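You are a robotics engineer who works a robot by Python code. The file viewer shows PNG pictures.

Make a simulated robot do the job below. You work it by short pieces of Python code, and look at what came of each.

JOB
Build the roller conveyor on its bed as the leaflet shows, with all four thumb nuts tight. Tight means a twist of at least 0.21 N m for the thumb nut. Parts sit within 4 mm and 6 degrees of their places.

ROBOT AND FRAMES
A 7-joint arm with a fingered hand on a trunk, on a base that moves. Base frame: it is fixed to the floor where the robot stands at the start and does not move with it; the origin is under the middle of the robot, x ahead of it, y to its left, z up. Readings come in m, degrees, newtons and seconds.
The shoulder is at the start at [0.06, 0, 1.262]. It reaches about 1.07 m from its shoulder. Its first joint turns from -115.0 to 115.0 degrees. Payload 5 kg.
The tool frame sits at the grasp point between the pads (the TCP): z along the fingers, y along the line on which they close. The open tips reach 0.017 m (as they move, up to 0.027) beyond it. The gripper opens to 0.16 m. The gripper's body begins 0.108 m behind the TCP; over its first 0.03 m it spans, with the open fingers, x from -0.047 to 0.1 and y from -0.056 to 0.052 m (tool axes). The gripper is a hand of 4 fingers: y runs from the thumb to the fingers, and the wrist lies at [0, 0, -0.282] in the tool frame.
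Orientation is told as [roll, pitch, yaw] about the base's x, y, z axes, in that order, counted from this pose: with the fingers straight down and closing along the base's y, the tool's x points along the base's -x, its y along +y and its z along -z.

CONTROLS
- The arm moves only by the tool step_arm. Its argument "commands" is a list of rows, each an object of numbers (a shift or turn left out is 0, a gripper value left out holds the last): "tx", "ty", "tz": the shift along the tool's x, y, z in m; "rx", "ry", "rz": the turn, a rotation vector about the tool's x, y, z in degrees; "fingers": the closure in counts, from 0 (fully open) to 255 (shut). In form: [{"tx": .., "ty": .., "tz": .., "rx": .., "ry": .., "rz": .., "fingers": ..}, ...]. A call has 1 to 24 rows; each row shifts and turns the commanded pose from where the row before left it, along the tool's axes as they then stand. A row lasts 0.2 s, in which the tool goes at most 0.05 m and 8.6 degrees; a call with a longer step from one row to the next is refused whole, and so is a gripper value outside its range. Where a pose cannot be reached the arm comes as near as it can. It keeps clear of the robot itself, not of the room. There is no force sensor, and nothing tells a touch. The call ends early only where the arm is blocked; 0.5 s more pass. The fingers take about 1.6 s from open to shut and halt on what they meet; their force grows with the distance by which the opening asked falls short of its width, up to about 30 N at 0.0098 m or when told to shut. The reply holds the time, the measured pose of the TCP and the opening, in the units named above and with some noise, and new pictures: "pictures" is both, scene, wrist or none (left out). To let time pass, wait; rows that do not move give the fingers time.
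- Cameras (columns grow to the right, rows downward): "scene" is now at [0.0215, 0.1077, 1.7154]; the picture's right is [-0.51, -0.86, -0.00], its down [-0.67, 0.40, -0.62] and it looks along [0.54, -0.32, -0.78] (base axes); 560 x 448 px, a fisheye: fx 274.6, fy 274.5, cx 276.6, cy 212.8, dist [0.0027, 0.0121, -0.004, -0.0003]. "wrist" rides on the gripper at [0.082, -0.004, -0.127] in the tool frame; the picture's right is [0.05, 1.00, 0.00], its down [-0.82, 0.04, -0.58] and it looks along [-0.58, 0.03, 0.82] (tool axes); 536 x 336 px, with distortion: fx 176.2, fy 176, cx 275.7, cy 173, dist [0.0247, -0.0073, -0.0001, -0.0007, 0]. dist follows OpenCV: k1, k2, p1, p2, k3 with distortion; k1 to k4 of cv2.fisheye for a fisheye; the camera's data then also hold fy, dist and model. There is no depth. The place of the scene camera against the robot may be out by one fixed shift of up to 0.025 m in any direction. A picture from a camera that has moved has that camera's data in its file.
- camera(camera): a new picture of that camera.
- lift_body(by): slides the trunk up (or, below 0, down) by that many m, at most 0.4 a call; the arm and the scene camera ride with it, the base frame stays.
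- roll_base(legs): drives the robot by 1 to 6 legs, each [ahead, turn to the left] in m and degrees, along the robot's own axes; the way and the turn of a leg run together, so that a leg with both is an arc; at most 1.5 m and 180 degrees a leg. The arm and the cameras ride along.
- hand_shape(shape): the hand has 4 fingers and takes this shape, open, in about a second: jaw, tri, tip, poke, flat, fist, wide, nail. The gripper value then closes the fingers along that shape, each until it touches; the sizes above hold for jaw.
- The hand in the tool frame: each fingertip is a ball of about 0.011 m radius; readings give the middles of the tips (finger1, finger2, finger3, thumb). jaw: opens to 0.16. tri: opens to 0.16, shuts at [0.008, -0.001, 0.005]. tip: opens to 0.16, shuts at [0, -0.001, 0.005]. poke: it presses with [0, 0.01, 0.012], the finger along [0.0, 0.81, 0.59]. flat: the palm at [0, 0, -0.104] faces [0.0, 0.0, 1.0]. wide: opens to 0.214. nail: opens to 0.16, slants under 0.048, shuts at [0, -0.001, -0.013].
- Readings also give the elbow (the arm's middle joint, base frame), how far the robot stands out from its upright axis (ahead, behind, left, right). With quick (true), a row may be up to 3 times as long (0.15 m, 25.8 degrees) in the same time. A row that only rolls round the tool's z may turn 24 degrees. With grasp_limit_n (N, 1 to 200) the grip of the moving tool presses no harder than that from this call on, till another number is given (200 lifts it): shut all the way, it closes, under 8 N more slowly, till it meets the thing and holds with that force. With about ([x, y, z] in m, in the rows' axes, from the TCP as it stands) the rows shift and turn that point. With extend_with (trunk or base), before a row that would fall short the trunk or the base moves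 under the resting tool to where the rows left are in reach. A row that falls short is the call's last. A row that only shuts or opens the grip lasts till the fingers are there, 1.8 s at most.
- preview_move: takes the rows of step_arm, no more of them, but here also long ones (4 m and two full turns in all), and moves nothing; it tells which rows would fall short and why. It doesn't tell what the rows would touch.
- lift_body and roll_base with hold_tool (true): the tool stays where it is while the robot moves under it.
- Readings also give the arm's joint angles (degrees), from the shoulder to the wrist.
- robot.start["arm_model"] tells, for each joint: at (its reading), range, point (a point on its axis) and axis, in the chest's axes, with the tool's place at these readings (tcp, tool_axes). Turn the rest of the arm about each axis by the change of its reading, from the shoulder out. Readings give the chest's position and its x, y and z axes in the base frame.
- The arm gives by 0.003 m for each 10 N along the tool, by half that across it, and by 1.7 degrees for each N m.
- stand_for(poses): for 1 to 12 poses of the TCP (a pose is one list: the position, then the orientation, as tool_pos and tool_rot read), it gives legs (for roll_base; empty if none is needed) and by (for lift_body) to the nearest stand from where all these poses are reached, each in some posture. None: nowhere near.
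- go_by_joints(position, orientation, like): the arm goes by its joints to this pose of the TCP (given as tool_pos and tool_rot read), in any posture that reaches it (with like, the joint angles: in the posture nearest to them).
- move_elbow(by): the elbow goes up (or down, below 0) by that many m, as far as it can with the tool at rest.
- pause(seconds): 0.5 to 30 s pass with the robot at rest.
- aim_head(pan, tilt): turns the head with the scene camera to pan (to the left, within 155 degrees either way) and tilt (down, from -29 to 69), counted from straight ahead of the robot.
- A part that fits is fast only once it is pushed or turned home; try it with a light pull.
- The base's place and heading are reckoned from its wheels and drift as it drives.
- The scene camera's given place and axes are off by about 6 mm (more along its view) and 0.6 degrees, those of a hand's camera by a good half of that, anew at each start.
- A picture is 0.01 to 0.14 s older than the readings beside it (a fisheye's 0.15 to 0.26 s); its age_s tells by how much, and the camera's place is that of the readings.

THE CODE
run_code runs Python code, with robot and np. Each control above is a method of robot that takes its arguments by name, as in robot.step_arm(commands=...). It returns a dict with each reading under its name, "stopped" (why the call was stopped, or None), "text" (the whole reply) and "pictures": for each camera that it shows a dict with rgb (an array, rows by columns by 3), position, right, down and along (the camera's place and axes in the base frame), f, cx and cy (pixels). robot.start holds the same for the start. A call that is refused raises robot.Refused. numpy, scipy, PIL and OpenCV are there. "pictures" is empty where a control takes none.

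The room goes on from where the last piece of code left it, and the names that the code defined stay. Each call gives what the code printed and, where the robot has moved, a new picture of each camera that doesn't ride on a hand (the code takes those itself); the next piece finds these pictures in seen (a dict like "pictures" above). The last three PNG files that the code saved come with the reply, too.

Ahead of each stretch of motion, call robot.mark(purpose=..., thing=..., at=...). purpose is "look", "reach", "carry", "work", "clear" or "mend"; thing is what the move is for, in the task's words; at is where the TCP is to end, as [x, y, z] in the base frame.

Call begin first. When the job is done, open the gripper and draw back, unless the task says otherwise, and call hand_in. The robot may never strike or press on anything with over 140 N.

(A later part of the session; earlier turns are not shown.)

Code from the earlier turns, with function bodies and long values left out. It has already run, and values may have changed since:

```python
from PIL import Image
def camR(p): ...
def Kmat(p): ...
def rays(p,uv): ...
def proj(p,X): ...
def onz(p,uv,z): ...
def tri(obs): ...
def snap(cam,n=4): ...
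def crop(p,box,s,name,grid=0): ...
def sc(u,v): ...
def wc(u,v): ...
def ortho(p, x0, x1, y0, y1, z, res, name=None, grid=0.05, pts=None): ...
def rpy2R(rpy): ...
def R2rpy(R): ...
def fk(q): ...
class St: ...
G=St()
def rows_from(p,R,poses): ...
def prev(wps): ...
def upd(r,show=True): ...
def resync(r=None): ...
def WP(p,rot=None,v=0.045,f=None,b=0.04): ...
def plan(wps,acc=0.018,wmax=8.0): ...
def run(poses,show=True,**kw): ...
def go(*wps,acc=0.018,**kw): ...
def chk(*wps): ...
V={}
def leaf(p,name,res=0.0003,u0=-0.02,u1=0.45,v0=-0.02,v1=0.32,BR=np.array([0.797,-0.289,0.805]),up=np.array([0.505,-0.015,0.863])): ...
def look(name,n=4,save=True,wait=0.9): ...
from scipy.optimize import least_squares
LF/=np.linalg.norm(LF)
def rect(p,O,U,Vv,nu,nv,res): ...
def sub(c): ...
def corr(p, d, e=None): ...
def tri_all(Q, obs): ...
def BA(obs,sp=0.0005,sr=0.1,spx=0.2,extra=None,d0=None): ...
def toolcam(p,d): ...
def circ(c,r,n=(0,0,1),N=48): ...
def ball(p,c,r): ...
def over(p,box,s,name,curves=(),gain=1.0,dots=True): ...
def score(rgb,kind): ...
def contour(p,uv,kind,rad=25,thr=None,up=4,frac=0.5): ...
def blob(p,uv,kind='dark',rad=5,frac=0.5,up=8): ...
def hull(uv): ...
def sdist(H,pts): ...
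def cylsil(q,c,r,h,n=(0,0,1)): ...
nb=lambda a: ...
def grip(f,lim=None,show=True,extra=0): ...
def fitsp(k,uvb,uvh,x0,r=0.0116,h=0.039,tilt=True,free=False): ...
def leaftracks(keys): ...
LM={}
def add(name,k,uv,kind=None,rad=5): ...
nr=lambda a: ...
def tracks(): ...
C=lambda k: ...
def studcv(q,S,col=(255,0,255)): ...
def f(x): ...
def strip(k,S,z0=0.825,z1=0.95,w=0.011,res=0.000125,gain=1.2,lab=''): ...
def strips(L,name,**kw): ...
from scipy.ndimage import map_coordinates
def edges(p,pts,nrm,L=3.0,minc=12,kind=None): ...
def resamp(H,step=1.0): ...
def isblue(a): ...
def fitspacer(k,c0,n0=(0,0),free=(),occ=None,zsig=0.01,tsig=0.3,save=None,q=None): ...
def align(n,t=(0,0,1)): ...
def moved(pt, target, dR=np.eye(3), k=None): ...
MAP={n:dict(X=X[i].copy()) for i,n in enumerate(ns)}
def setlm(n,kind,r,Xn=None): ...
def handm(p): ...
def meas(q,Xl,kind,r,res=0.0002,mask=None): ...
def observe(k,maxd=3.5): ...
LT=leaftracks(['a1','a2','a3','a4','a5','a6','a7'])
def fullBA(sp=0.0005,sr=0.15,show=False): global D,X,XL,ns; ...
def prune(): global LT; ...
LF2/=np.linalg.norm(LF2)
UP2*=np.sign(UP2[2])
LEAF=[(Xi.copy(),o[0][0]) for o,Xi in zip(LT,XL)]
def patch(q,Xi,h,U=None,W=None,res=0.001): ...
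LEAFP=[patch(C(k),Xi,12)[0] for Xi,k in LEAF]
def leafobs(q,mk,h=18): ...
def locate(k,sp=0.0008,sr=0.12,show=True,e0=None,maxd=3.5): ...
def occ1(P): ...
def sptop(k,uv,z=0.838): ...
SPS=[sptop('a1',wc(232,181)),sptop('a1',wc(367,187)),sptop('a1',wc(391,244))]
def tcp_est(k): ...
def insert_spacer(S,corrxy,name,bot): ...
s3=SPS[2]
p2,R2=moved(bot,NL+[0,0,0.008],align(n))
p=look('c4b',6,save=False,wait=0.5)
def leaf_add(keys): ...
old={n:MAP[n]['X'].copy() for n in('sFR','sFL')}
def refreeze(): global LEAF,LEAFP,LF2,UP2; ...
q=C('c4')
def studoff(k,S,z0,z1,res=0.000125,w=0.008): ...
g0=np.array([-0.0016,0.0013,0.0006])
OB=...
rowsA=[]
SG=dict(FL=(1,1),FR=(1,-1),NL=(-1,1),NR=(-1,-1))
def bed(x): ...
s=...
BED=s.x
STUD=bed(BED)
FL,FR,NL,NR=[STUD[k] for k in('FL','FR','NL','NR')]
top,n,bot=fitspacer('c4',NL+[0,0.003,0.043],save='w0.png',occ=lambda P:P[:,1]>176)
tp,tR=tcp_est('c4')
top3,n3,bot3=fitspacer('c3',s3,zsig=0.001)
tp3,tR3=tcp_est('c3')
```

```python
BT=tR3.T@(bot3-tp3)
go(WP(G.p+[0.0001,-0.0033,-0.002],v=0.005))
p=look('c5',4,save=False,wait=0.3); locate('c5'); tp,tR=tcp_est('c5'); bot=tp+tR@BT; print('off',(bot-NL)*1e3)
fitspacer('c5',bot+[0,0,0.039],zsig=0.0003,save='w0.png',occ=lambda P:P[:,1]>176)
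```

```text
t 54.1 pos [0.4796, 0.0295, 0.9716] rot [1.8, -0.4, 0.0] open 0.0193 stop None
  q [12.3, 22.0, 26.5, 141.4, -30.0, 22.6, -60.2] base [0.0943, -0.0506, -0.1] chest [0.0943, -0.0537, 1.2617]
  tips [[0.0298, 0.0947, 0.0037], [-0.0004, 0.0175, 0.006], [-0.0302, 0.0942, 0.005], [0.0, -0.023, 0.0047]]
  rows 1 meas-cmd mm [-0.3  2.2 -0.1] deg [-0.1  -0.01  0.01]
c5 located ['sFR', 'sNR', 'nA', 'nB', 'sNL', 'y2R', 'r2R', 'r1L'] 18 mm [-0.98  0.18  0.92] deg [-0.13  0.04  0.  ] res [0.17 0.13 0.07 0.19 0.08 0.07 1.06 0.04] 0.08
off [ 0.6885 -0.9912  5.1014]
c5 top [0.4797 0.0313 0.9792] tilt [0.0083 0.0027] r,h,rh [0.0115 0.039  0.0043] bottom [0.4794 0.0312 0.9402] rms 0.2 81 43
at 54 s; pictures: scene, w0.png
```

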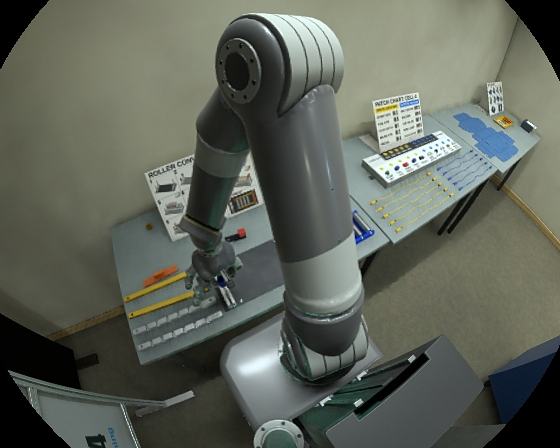

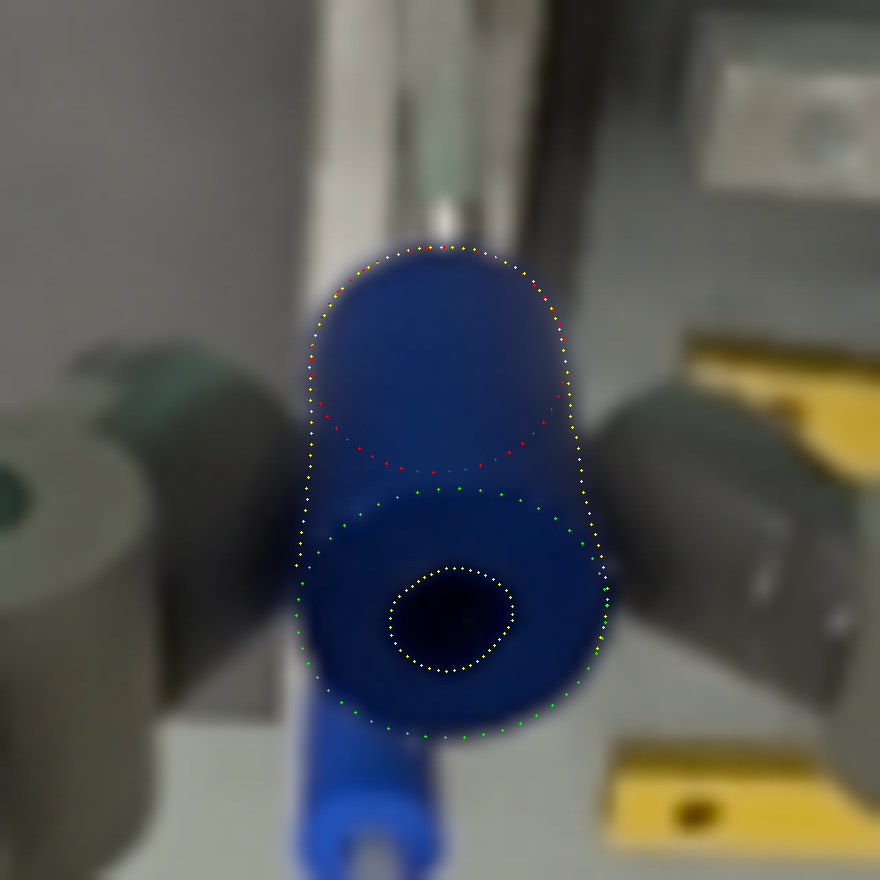

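```python
def insert_spacer(S,corrxy,name,bot,occ=None):
    go(WP(G.p+[corrxy[0],corrxy[1],-0.003],v=0.005,b=0),WP(G.p+[corrxy[0],corrxy[1],S[2]-0.010-bot[2]],v=0.005),show=False)
    p=look(name,3,save=False,wait=0.2); locate(name); tp,tR=tcp_est(name); b0=tp+tR@BT
    top,n,b=fitspacer(name,b0+[0,0,0.039],zsig=0.0005,save='w0.png',occ=occ); print('shift in hand',(b-b0)*1e3,'off',(b-S)*1e3)
    ok=np.linalg.norm(b-b0)<0.003 and np.linalg.norm((b-S)[:2])<0.0025 and np.linalg.norm(n[:2])<0.08
    if ok: go(WP(G.p+[*(S-top)[:2]*0.7,0.835-b[2]],v=0.022))
    return ok
print(insert_spacer(NL,(-0.0009,0.0007),'c6',bot,occ=lambda P:P[:,1]>176))
p=look('c7',3,save=True,wait=0.2); locate('c7')
```

```text
c6 located ['sFR', 'sNR', 'nA', 'sNL', 'y2R', 'r2R', 'r1L'] 18 mm [-1.19  2.41 -0.81] deg [-0.03 -0.03 -0.02] res [0.04 0.06 0.17 0.19 0.09 0.62 0.06] 0.09
c6 top [0.4784 0.0295 0.9652] tilt [-0.1557 -0.0265] r,h,rh [0.0115 0.039  0.0043] bottom [0.4844 0.0305 0.9267] rms 0.336 80 13
shift in hand [ 5.8926 -0.5885  0.028 ] off [ 6.1955 -1.6678 -8.9372]
False
c7 located ['sFR', 'sNR', 'nA', 'sNL', 'y2R', 'r2R', 'r1L'] 18 mm [-1.23  2.39 -0.83] deg [-0.03 -0.03 -0.01] res [0.04 0.06 0.17 0.18 0.1  0.68 0.07] 0.09
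at 55 s; pictures: scene, w0.png, w_c7.png
```

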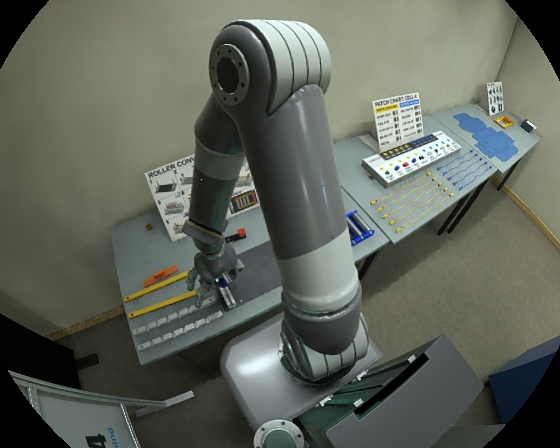

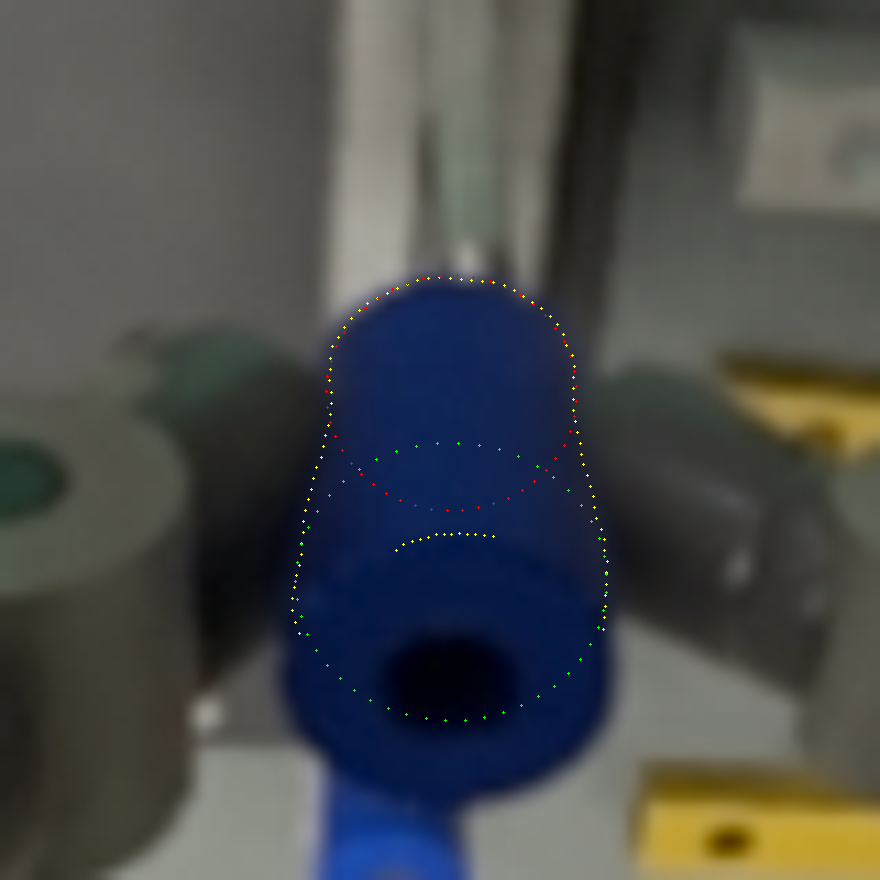

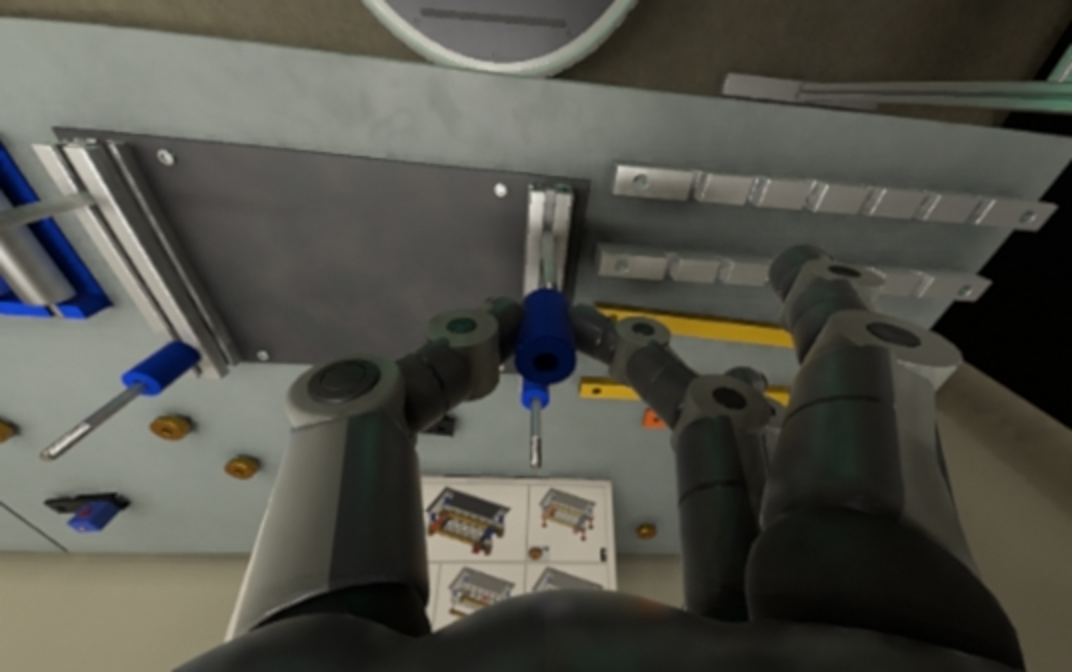

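```python
top,n,bot=fitspacer('c7',NL+[0,-0.0015,0.039],zsig=0.0002,save='w0.png',occ=lambda P:(P[:,1]>186)); print((bot-NL)*1e3)
tp,tR=tcp_est('c7'); print('tcp',tp,'cmd',G.p,G.last['tool_pos'],G.last['joint angles'],G.last['fingertips'],'bot in tool',tR.T@(bot-tp))
for k in('c4','c5','c7'): print(k,'true-cmd',(tcp_est(k)[0]-V[k]['cp'])*1e3,'meas-cmd',(V[k]['tp']-V[k]['cp'])*1e3)
strips([('NL','c4',NL),('NL','c5',NL),('NL','c7',NL),('NR','c5',NR),('NR','c7',NR),('FL','c7',FL),('FR','c7',FR)],'w1.png')
```

```text
c7 top [0.48   0.0291 0.9747] tilt [ 0.019  -0.0298] r,h,rh [0.0115 0.039  0.0043] bottom [0.4792 0.0302 0.9357] rms 0.334 99 45
[ 1.0593 -1.9447  0.0985]
tcp [0.479  0.0304 0.9572] cmd [0.479  0.028  0.9566] [0.4793, 0.0294, 0.9591] [9.6, 24.1, 23.6, 141.4, -31.9, 20.0, -57.1] [[0.0298, 0.0947, 0.0037], [-0.0002, 0.0139, 0.0061], [-0.0302, 0.0942, 0.005], [0.0006, -0.0215, 0.0032]] bot in tool [-0.0001 -0.0009  0.0215]
c4 true-cmd [-1.2484  3.9535 -0.8583] meas-cmd [-2.3211  3.5158  0.1568]
c5 true-cmd [-0.5214  3.2532 -0.4886] meas-cmd [-0.3211  2.2158 -0.1432]
c7 true-cmd [-0.0594  2.4459  0.5328] meas-cmd [0.2789 1.4158 2.4582]
at 55 s; pictures: w0.png, w1.png
```

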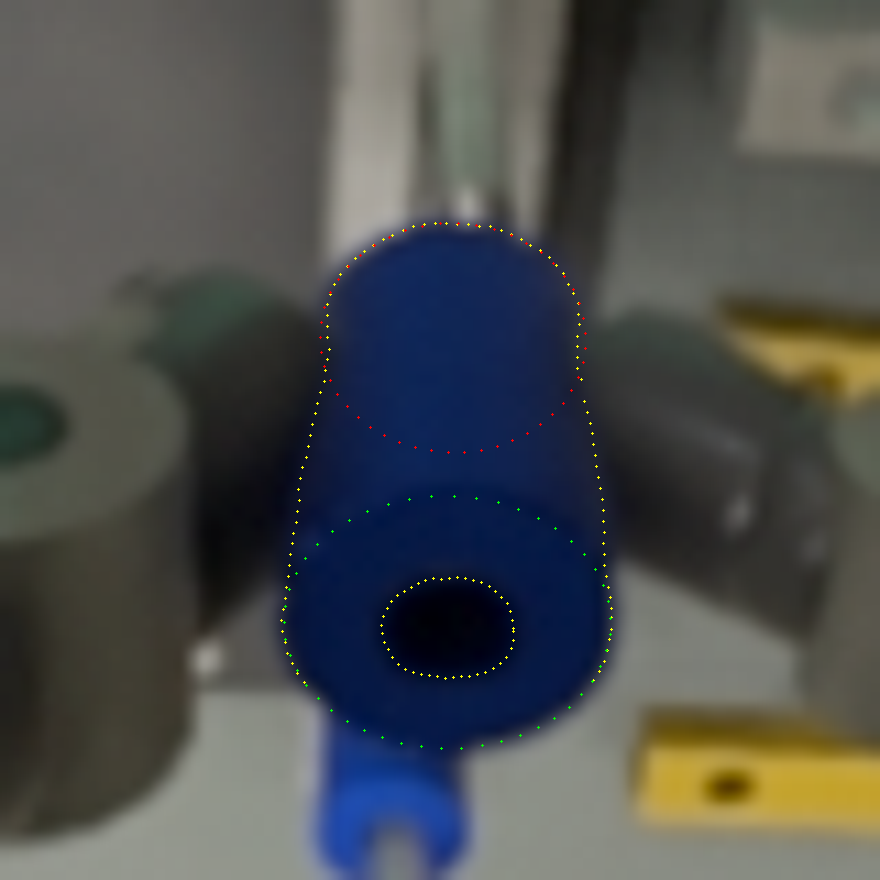

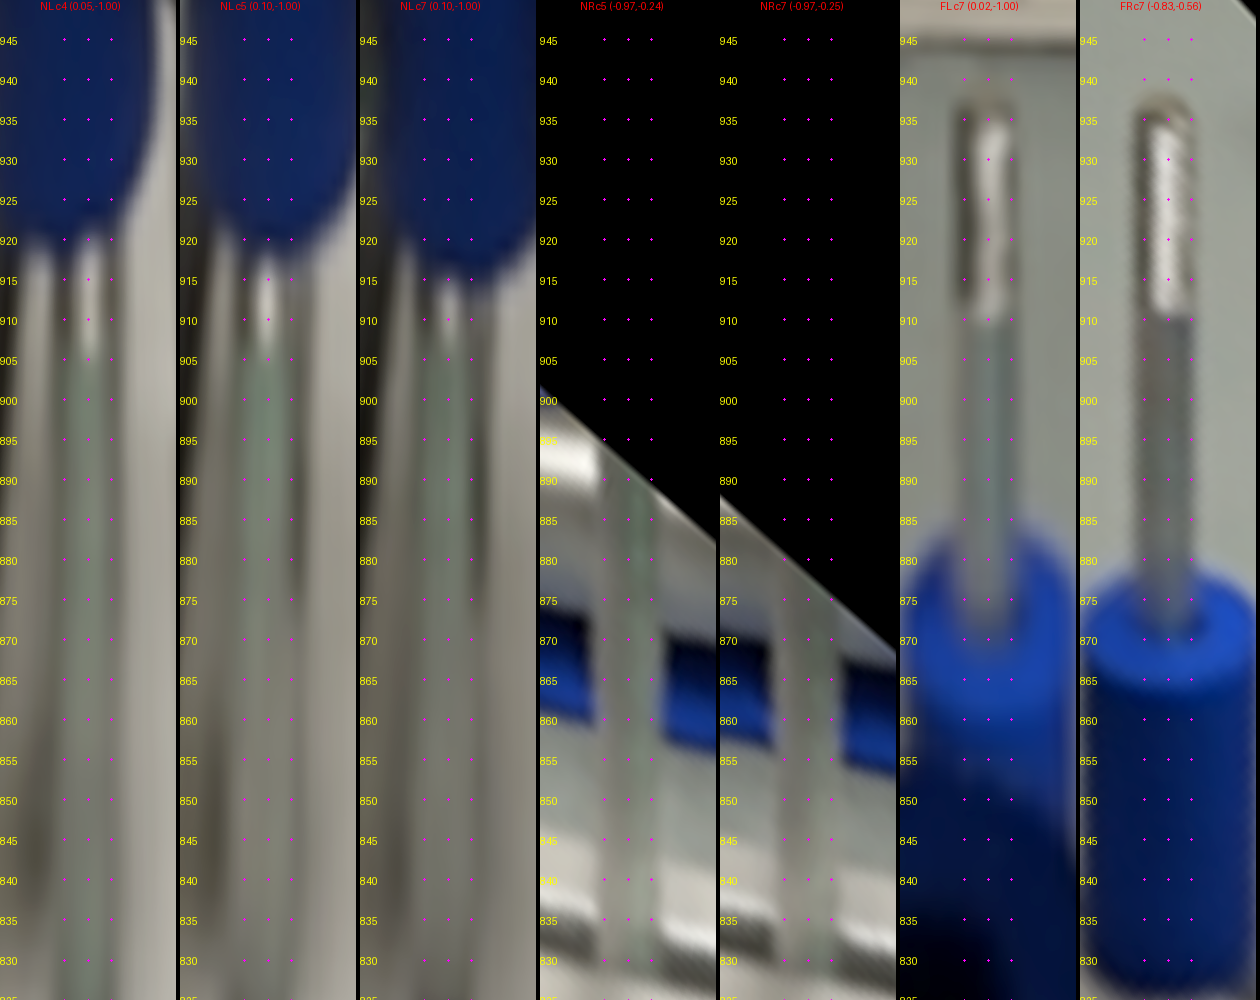

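```python
robot.mark(purpose='mend',thing='spacer',at=[NL[0],NL[1],0.96])
go(WP(G.p+[0,0,0.005],v=0.005,b=0),WP(G.p+[-0.001,0.0019,0.0045],v=0.004))
p=look('c8',4,save=False,wait=0.3); locate('c8'); tp,tR=tcp_est('c8'); print('true-cmd',(tp-G.p)*1e3)
top,n,bot=fitspacer('c8',tp+tR@np.array([-0.001,-0.001,-0.017]),zsig=0.0005,save='w0.png',occ=lambda P:(P[:,1]>186)); print((bot-NL)*1e3,tR.T@(bot-tp))
```

```text
t 56.1 pos [0.4776, 0.0308, 0.9596] rot [1.8, -0.4, 0.0] open 0.0169 stop None
  q [9.8, 23.5, 24.3, 141.5, -31.5, 20.6, -57.4] base [0.0943, -0.0506, -0.1] chest [0.0942, -0.0534, 1.2617]
  tips [[0.0298, 0.0947, 0.0037], [-0.0002, 0.0139, 0.0061], [-0.0302, 0.0942, 0.005], [0.0003, -0.021, 0.0029]]
  rows 2 meas-cmd mm [-0.4  0.9 -1.5] deg [-0.1  -0.01  0.01]
c8 located ['sFR', 'sNR', 'nA', 'nB', 'sNL', 'y2R', 'r1L'] 18 mm [-0.5   1.87 -0.02] deg [-0.07 -0.03 -0.01] res [0.08 0.06 0.17 0.08 0.36 0.03 0.09] 0.09
true-cmd [-0.2299  2.8926 -0.5572]
c8 top [0.4783 0.0325 0.9778] tilt [0.0088 0.0006] r,h,rh [0.0115 0.039  0.0043] bottom [0.4779 0.0325 0.9388] rms 0.401 99 45
[-0.2235  0.2982  3.1763] [ 0.     -0.001   0.0218]
at 56 s; pictures: scene, w0.png
```

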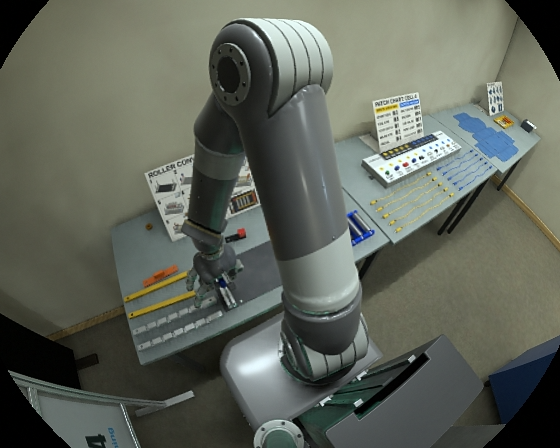

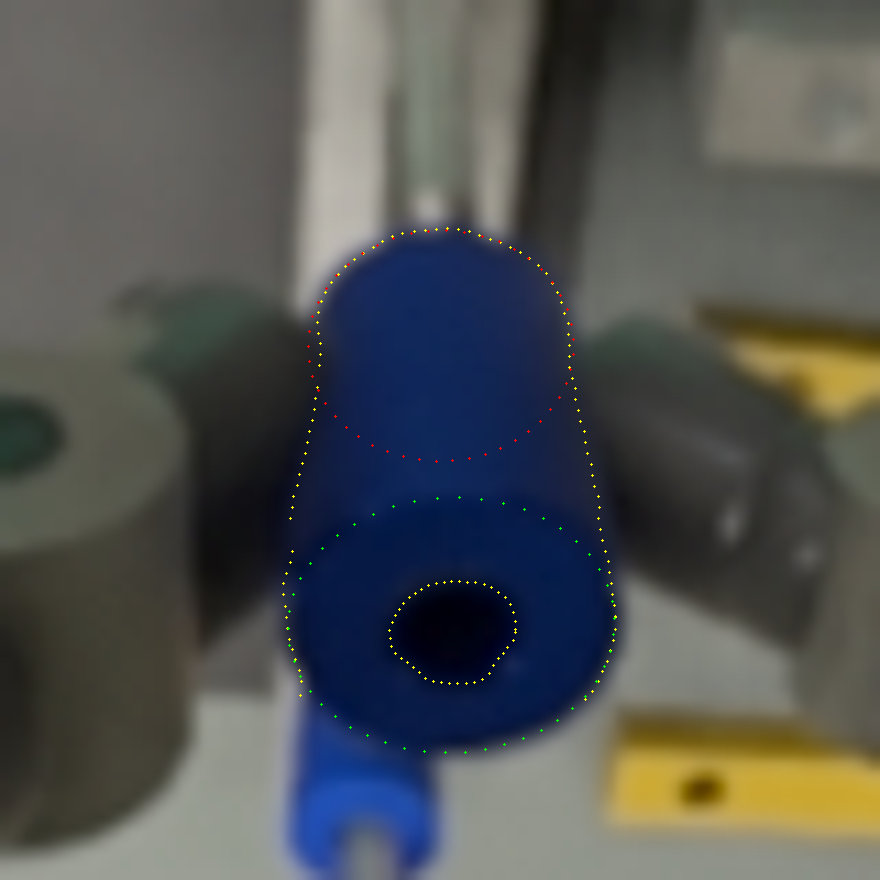

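```python
BT=tR.T@(bot-tp)
go(WP(G.p+[0.0001,0,-0.009],v=0.004))
p=look('c9',4,save=False,wait=0.3); locate('c9'); tp,tR=tcp_est('c9'); print('true-cmd',(tp-G.p)*1e3)
top,n,bot=fitspacer('c9',tp+tR@np.array([-0.001,-0.001,-0.017]),zsig=0.003,save='w0.png',occ=lambda P:(P[:,1]>186)); print((bot-NL)*1e3,tR.T@(bot-tp))
```

```text
t 57.2 pos [0.4775, 0.0322, 0.9526] rot [1.8, -0.4, 0.0] open 0.0169 stop None
  q [8.0, 24.9, 22.4, 141.4, -32.5, 19.0, -55.6] base [0.0943, -0.0506, -0.1] chest [0.0942, -0.0534, 1.2617]
  tips [[0.0298, 0.0947, 0.0037], [-0.0005, 0.0154, 0.0047], [-0.0302, 0.0942, 0.005], [0.0003, -0.021, 0.0029]]
  rows 3 meas-cmd mm [-0.6  2.3  0.5] deg [-0.1  -0.01  0.01]
c9 located ['sFR', 'sNR', 'nA', 'sNL', 'y2R', 'r2R', 'r1L'] 18 mm [ 0.05  0.89 -0.79] deg [-0.02 -0.04  0.09] res [0.29 0.14 0.16 0.2  0.16 0.32 0.02] 0.11
true-cmd [ 0.1308  3.2053 -0.1853]
c9 top [0.4767 0.0329 0.9693] tilt [-0.0609  0.0037] r,h,rh [0.0115 0.039  0.0043] bottom [0.4791 0.0328 0.9304] rms 0.365 99 46
[ 0.9086  0.5936 -5.2368] [-0.0007 -0.001   0.0216]
at 57 s; pictures: scene, w0.png
```

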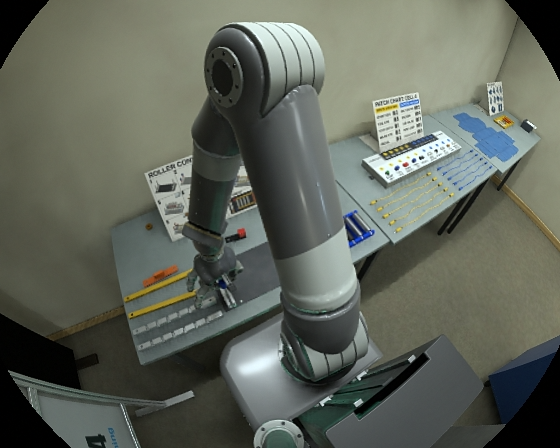

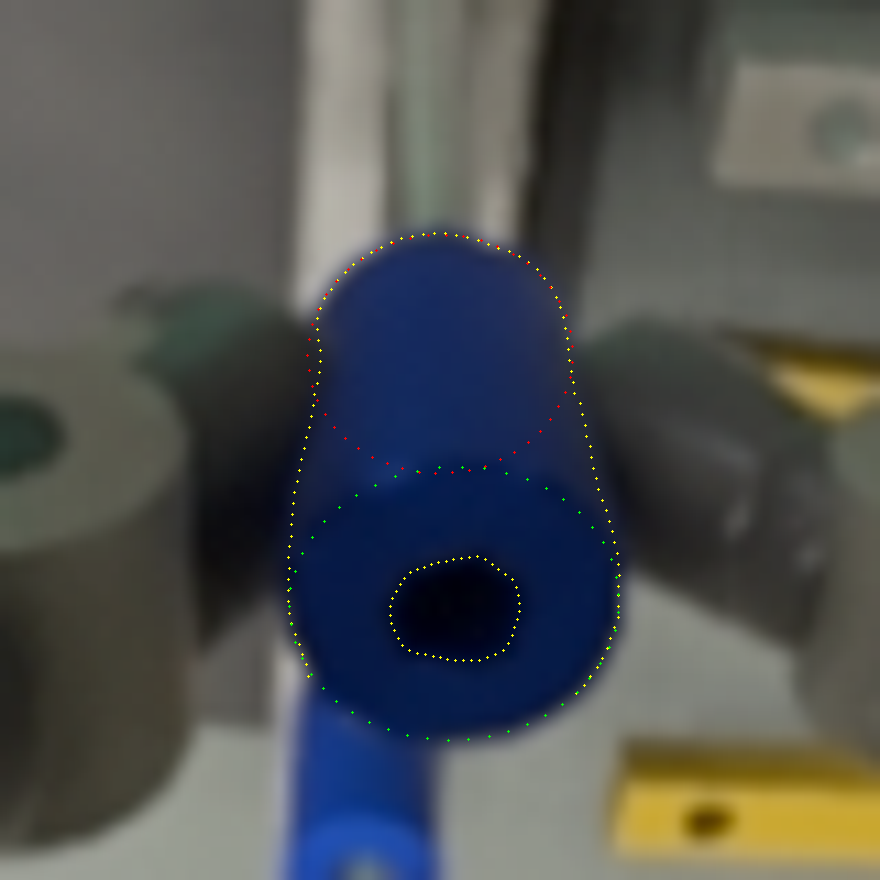

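```python
robot.mark(purpose='carry',thing='spacer',at=[NL[0],NL[1],0.857])
go(WP(G.p+[0.001,0,-0.02],v=0.008,b=0),WP(G.p+[0.001,0.0012,-0.094],v=0.018))
p=look('c10',4,save=True,wait=0.3); locate('c10'); tp,tR=tcp_est('c10'); print('true-cmd',(tp-G.p)*1e3)
over(p,(200,90,360,290),5,'w0.png',gain=1.3)
```

```text
t 59.2 pos [0.4794, 0.0328, 0.858] rot [1.8, -0.4, 0.0] open 0.0169 stop None
  q [-9.6, 40.4, 3.7, 137.8, -35.6, 1.4, -42.6] base [0.0943, -0.0506, -0.1] chest [0.0942, -0.0533, 1.2617]
  tips [[0.0298, 0.0947, 0.0037], [-0.0005, 0.0154, 0.0047], [-0.0302, 0.0942, 0.005], [0.0003, -0.021, 0.0029]]
  rows 8 meas-cmd mm [ 0.3  1.7 -0.1] deg [-0.1  -0.01  0.01]
c10 located ['sFR', 'sFL', 'sNL', 'y2R'] 0 mm [-0.04 -0.93  0.02] deg [-0.05 -0.02 -0.02] res [0.04 0.1  0.01 0.07] 0.06
true-cmd [-0.1608  2.3246 -1.3435]
at 59 s; pictures: scene, w_c10.png, w0.png
```

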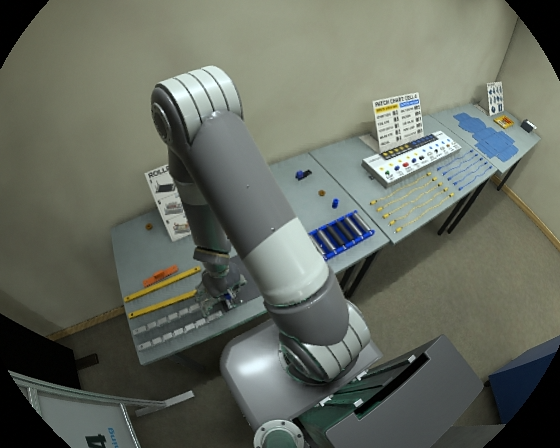

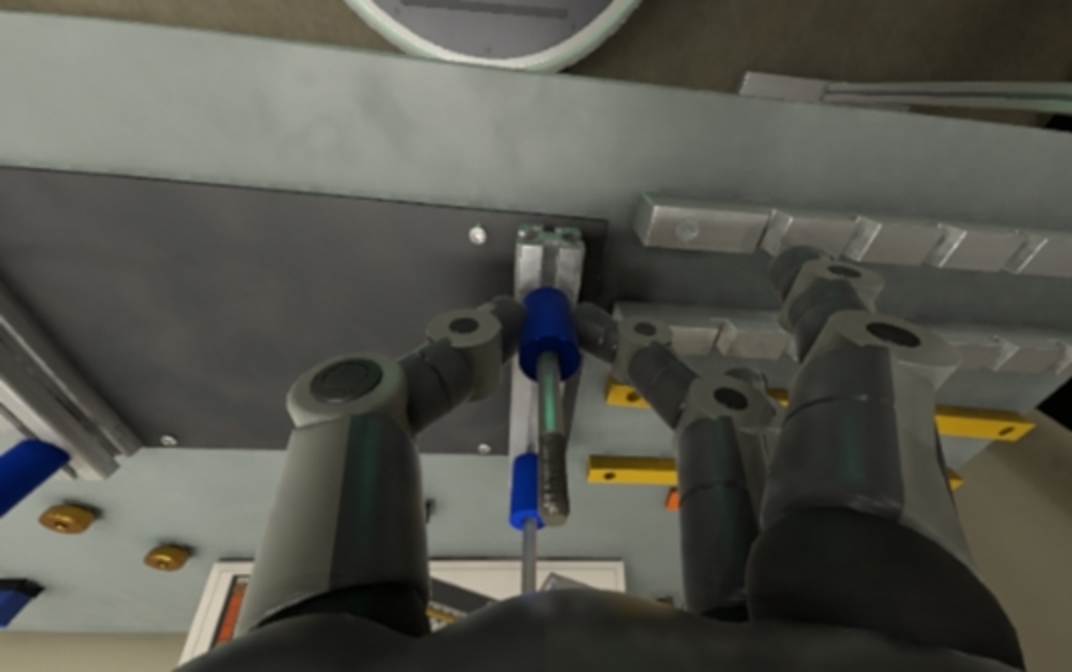

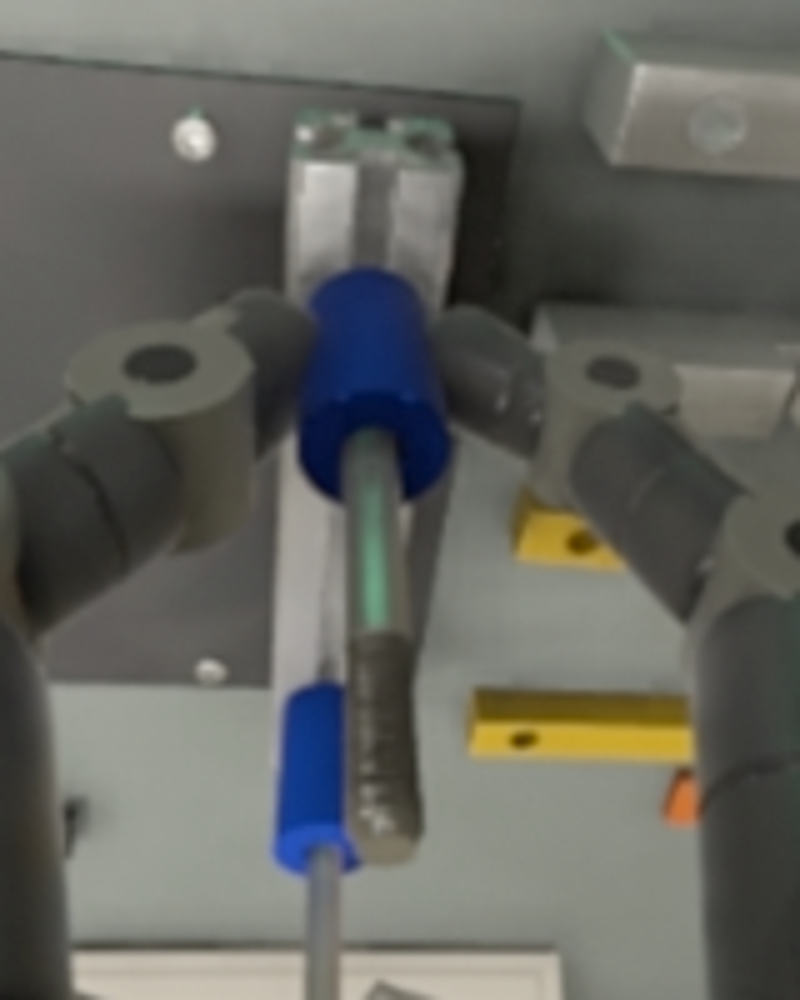

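```python
robot.mark(purpose='clear',thing='spacer',at=[0.48,0.03,0.975])
grip(183,show=False)
s1=fitspacer('b1',SPS[0]+[0,0,0.001],zsig=1e-5,tsig=1e-5)[0]
robot.mark(purpose='reach',thing='spacer',at=[s1[0],s1[1],0.83])
go(WP([0.485,0.031,0.985],b=0.025),WP([s1[0]-0.01,s1[1]+0.06,0.975],[0,0,0],b=0.06),WP([s1[0],s1[1],0.89],b=0.02),WP([s1[0],s1[1],0.830],v=0.025))
p=look('d2',2,save=False,wait=0.2)
top,n,bot=fitspacer('d2',s1,zsig=1e-5,tsig=1e-5); tp,tR=tcp_est('d2'); it=tR.T@(top-tp); print('in tool',it)
if abs(it[0]-0.0007)<0.0015 and abs(it[1])<0.003:
    grip(255,8,show=False); r=upd(robot.pause(seconds=0.6))
    p=look('d3',4,save=False,wait=0.2)
    top,n,bot=fitspacer('d3',s1,zsig=0.001,save='w0.png'); tp,tR=tcp_est('d3'); BT=tR.T@(bot-tp); print('in tool',tR.T@(top-tp),BT)
```

```text
b1 top [ 0.6308 -0.5483  0.839 ] tilt [0. 0.] r,h,rh [0.0115 0.039  0.0043] bottom [ 0.6308 -0.5483  0.8   ] rms 0.121 109 38
t 65.4 pos [0.6299, -0.5463, 0.829] rot [0.0, -0.1, 0.0] open 0.0439 stop None
  q [56.7, 71.7, 19.8, 64.3, -40.4, 55.9, -137.5] base [0.0943, -0.0506, -0.1] chest [0.0943, -0.0537, 1.2617]
  tips [[0.0304, 0.124, -0.0151], [0.0008, 0.0328, 0.0053], [-0.0293, 0.1245, -0.0152], [-0.0006, -0.0347, 0.004]]
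  rows 21 meas-cmd mm [-0.9  2.  -1. ] deg [ 0.  -0.1  0. ]
d2 top [ 0.6308 -0.5463  0.839 ] tilt [0. 0.] r,h,rh [0.0115 0.039  0.0043] bottom [ 0.6308 -0.5463  0.8   ] rms 0.092 121 43
in tool [-0.0014  0.0001 -0.0088]
at 65 s; pictures: scene
```

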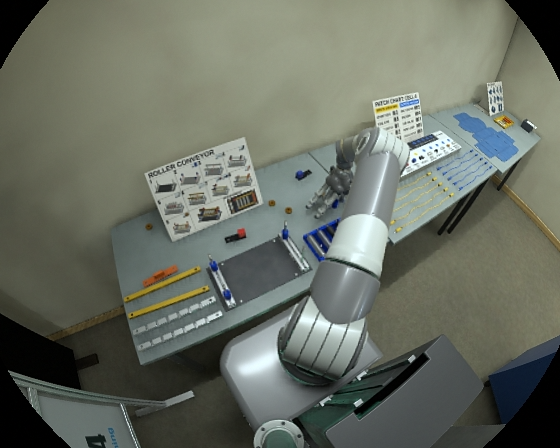

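```python
go(WP(G.p+[0.0027,0,0.001],v=0.005),show=False)
grip(255,8,show=False); r=upd(robot.pause(seconds=0.6))
p=look('d3',4,save=False,wait=0.2)
top,n,bot=fitspacer('d3',s1,zsig=0.0005); tp,tR=tcp_est('d3'); BT=tR.T@(bot-tp); print('in tool',tR.T@(top-tp),BT)
robot.mark(purpose='carry',thing='spacer',at=[NR[0],NR[1],0.866])
p2,R2=moved(bot,NR+[0,0,0.007],align(n))
go(WP([G.p[0]-0.005,G.p[1],0.995],b=0.07),WP(p2+[0,0,0.024],R2,b=0.015),WP(p2,v=0.01))
p=look('d4',6,save=True,wait=0.3); locate('d4'); tp,tR=tcp_est('d4'); b0=tp+tR@BT; print('true-cmd',(tp-G.p)*1e3)
top,n,bot=fitspacer('d4',b0+[0,0,0.039],zsig=0.0005,save='w0.png',occ=lambda P:P[:,1]>178); print('off',(b0-NR)*1e3,(bot-NR)*1e3)
strips([('NR','d4',NR),('NL','d4',NL),('FL','d4',FL),('FR','d4',FR),('NL','c10',NL)],'w1.png')
```

```text
t 68.1 pos [0.6326, -0.5475, 0.8323] rot [-0.1, -0.2, 0.0] open 0.0203 stop None
  q [56.5, 71.8, 19.8, 63.7, -40.4, 56.3, -137.6] base [0.0943, -0.0506, -0.1] chest [0.0943, -0.0537, 1.2617]
  tips [[0.0302, 0.1064, -0.0025], [0.0004, 0.0195, 0.0065], [-0.0303, 0.1054, -0.0002], [-0.0006, -0.0229, 0.0044]]
d3 top [ 0.6311 -0.5462  0.8401] tilt [-0.0013  0.0166] r,h,rh [0.0115 0.039  0.0043] bottom [ 0.6312 -0.5469  0.8011] rms 0.151 121 44
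in tool [ 0.0022  0.0016 -0.0087] [0.0023 0.001  0.0303]
t 71.6 pos [0.4711, -0.2608, 0.9711] rot [0.7, 0.2, 0.0] open 0.0208 stop None
  q [57.1, 26.0, 25.5, 133.3, -32.3, 29.6, -108.7] base [0.0943, -0.0506, -0.1] chest [0.0943, -0.0534, 1.2621]
  tips [[0.0305, 0.0944, 0.0042], [0.0004, 0.0195, 0.0065], [-0.0303, 0.0949, 0.005], [-0.0006, -0.0229, 0.0044]]
  rows 15 meas-cmd mm [ 1.8  0.7 -1.4] deg [-0.25  0.13 -0.  ]
d4 located ['sFR', 'sNR', 'nA', 'sNL'] 18 mm [-0.11 -0.64  0.07] deg [-0.02 -0.   -0.1 ] res [0.25 0.01 0.2  0.09] 0.15
true-cmd [ 0.4079  0.9781 -0.9188]
d4 top [ 0.4677 -0.259   0.9804] tilt [0.0031 0.0117] r,h,rh [0.0115 0.039  0.0043] bottom [ 0.4676 -0.2594  0.9414] rms 0.221 97 44
off [0.4267 0.4714 5.6466] [0.7073 0.1837 5.7936]
at 72 s; pictures: scene, w_d4.png, w0.png, w1.png
```

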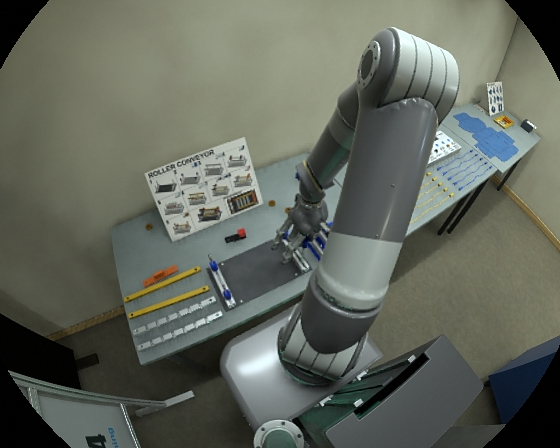

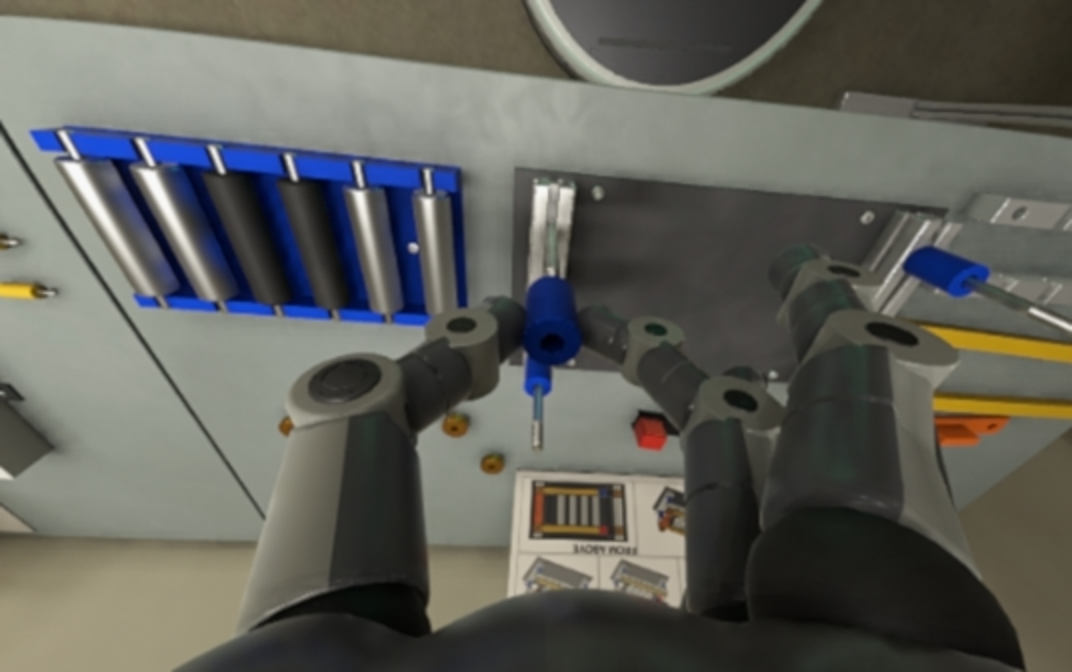

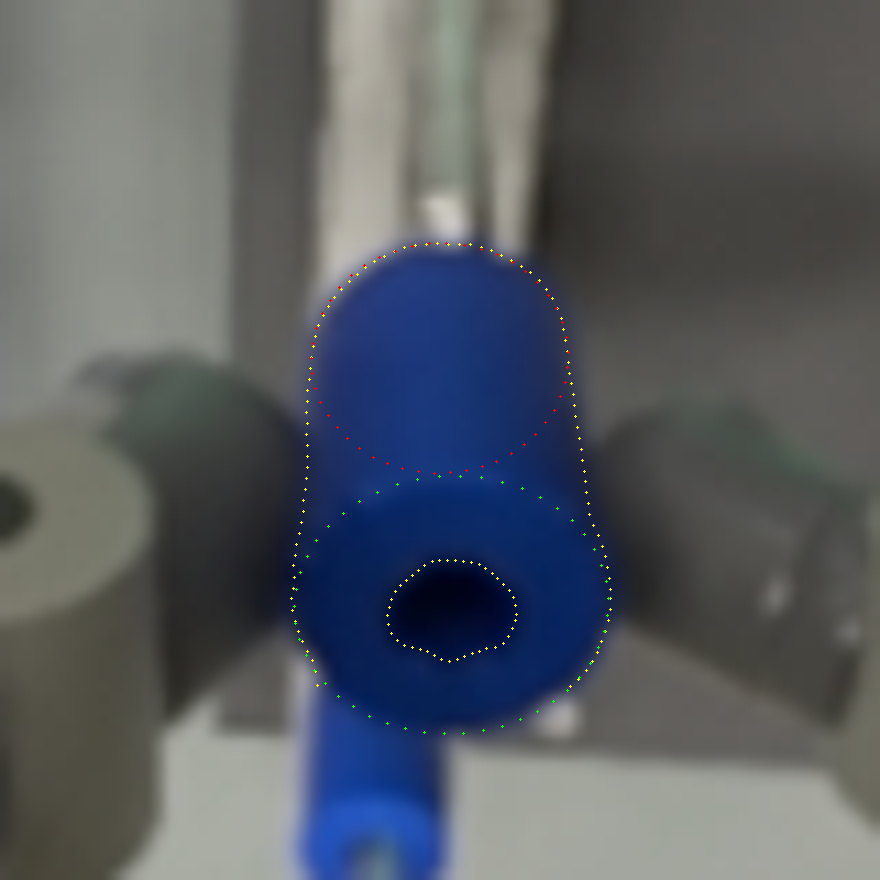

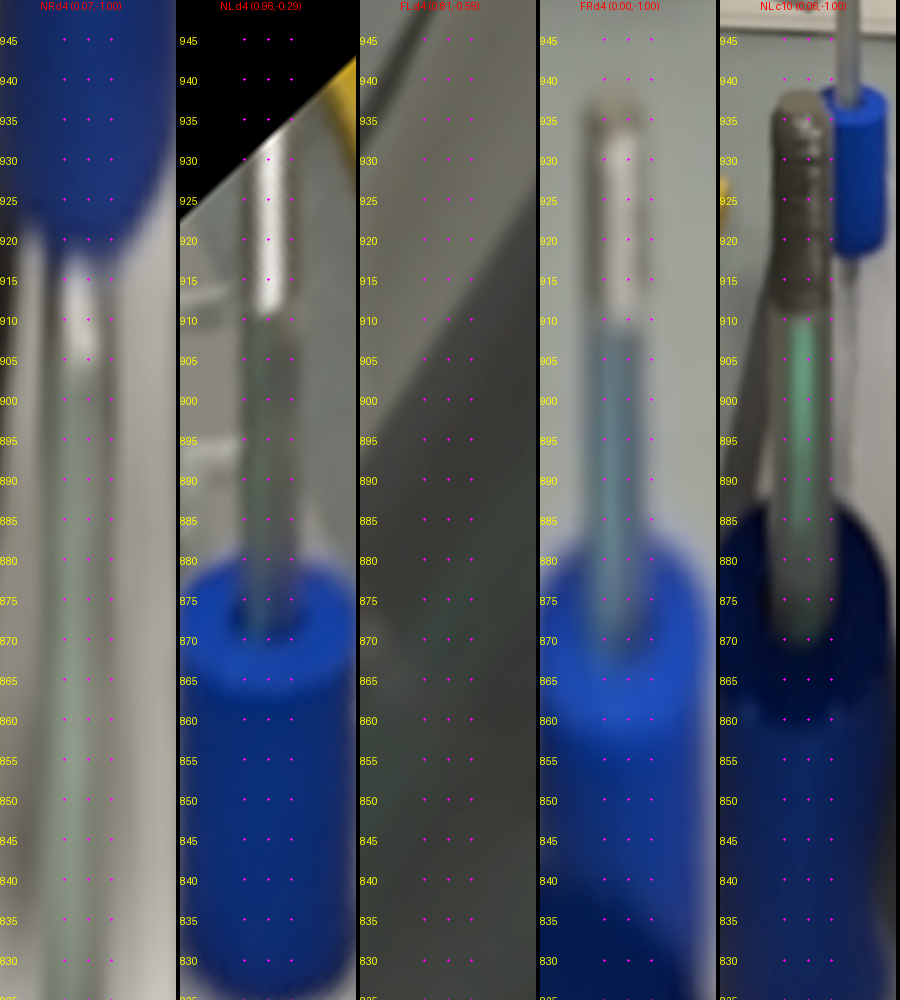

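```python
NR[1]=-0.2585; FR[1]=-0.2630; NL[0]=0.4786; NL[1]=0.0324; NR[0]=0.4671
def insert_spacer(S,corrxy,name,bot,occ=None):
    go(WP(G.p+[corrxy[0],corrxy[1],-0.002],v=0.005,b=0),WP(G.p+[corrxy[0],corrxy[1],S[2]-0.006-bot[2]],v=0.004),show=False)
    p=look(name,3,save=False,wait=0.2); locate(name); tp,tR=tcp_est(name); b0=tp+tR@BT; print('true-cmd',(tp-G.p)*1e3)
    top,n,b=fitspacer(name,b0+[0,0,0.039],zsig=0.0005,save='w0.png',occ=occ); print('shift in hand',(b-b0)*1e3,'off',(b-S)*1e3)
    ok=np.linalg.norm(b-b0)<0.002 and np.linalg.norm((b-S)[:2])<0.0018 and np.linalg.norm(n[:2])<0.06
    if ok: go(WP(G.p+[*(S-top)[:2]*0.7,0.8355-b[2]],v=0.02))
    return ok
print(insert_spacer(NR,(-0.0003,0.0008),'d5',bot,occ=lambda P:P[:,1]>178))
p=look('d6',3,save=True,wait=0.2); locate('d6')
```

```text
d5 located ['sFR', 'sNR', 'nA', 'sNL'] 18 mm [-0.59 -0.12 -0.5 ] deg [-0.05  0.01  0.03] res [0.2  0.17 0.17 0.11] 0.17
true-cmd [-0.2148  1.0675 -0.5665]
d5 top [ 0.4668 -0.258   0.9689] tilt [0.0103 0.0053] r,h,rh [0.0115 0.039  0.0043] bottom [ 0.4664 -0.2582  0.9299] rms 0.218 99 44
shift in hand [-0.0228  0.0156  0.1413] off [-0.6998  0.2568 -5.6547]
t 74.2 pos [0.4684, -0.2614, 0.8658] rot [0.9, 0.1, -0.2] open 0.0208 stop None
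  q [43.9, 41.2, 10.8, 130.7, -39.0, 13.1, -93.8] base [0.0943, -0.0506, -0.1] chest [0.0943, -0.0536, 1.2621]
  tips [[0.0305, 0.0944, 0.0042], [-0.0001, 0.0198, 0.0052], [-0.0303, 0.0949, 0.005], [-0.0006, -0.0229, 0.0044]]
  rows 6 meas-cmd mm [-0.8 -0.3 -0.4] deg [-0.05  0.03 -0.2 ]
True
d6 located ['sFR', 'sNR', 'nA', 'sNL'] 0 mm [-0.49 -0.32 -0.88] deg [-0.12 -0.1  -0.01] res [0.36 0.13 0.06 0.06] 0.09
at 74 s; pictures: scene, w0.png, w_d6.png
```

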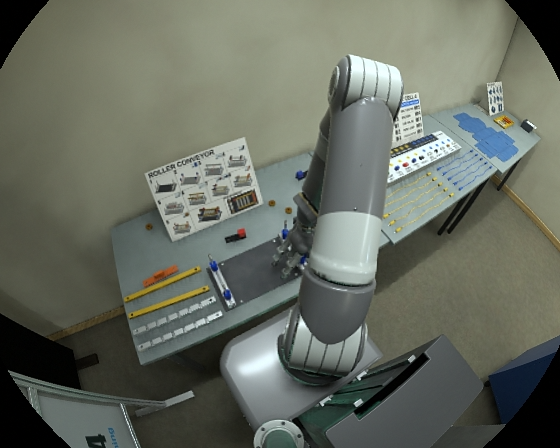

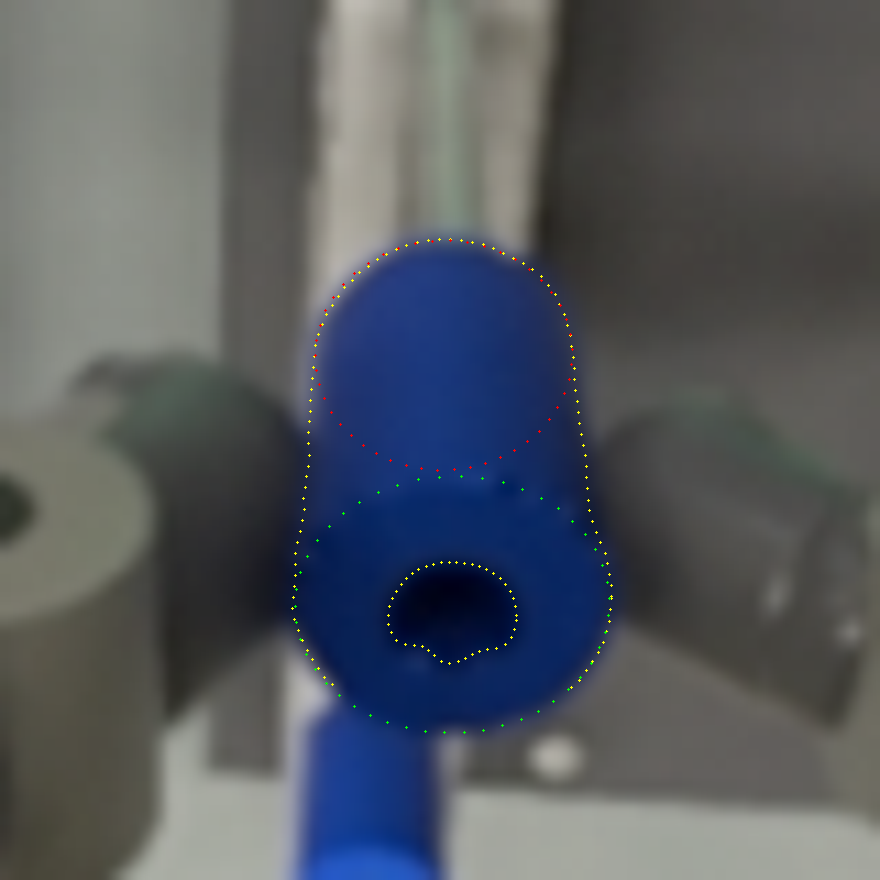

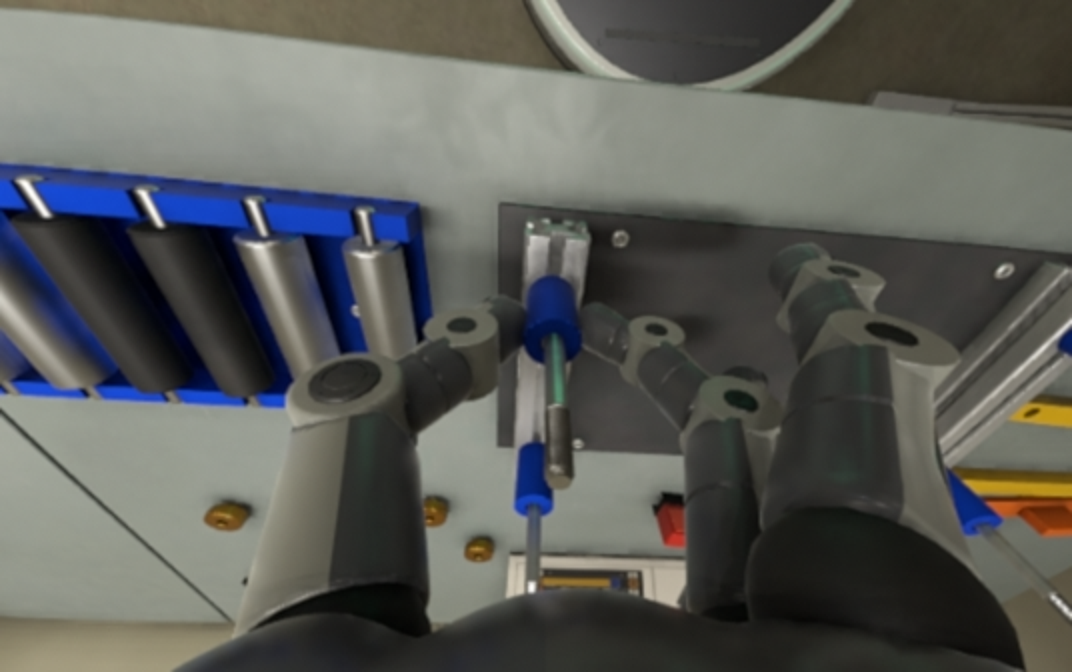

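```python
locate('a7');locate('a14');locate('a11');locate('a6')
Is=[ortho(C(k),0.425,0.525,0.055,0.42,0.824,0.00026,grid=0.02) for k in('c4','c7','c10')]
I=Image.new('RGB',(Is[0].width,sum(i.height for i in Is)))
for i,a in enumerate(Is): I.paste(a,(0,i*a.height))
I.save('o0.png')
Is=[ortho(C(k),0.425,0.525,0.055,0.42,0.824,0.00026,grid=0.02) for k in('a7','d4','a14')]
I=Image.new('RGB',(Is[0].width,sum(i.height for i in Is)))
for i,a in enumerate(Is): I.paste(a,(0,i*a.height))
I.save('o1.png')
```

```text
a7 located ['sFR', 'sFL', 'y1R', 'nA', 'nB', 'y1L', 'y2L', 'eL', 'r2R'] 23 mm [0.6  1.61 0.16] deg [0.04 0.01 0.  ] res [0.08 0.13 0.03 0.11 0.07 0.04 0.07 0.39 0.03] 0.11
a14 located ['sFR', 'sFL', 'y1R', 'y2R'] 14 mm [-0.32 -1.04 -0.49] deg [-0.04  0.07  0.03] res [0.06 0.12 0.05 0.09] 0.11
a11 located ['sFR', 'sFL', 'y1R', 'nA', 'nB', 'y1L', 'y2L', 'eL'] 28 mm [ 0.04 -0.42  0.64] deg [ 0.06 -0.06 -0.01] res [0.06 0.07 0.05 0.12 0.11 0.04 0.05 0.1 ] 0.1
a6 located ['sFR', 'sFL', 'y1R', 'nA', 'nB', 'y1L', 'y2L', 'eL', 'r2R'] 25 mm [ 0.25 -0.05 -0.42] deg [-0.14 -0.03  0.06] res [0.07 0.11 0.02 0.07 0.03 0.06 0.04 0.11 0.05] 0.11
at 74 s; pictures: o0.png, o1.png
```

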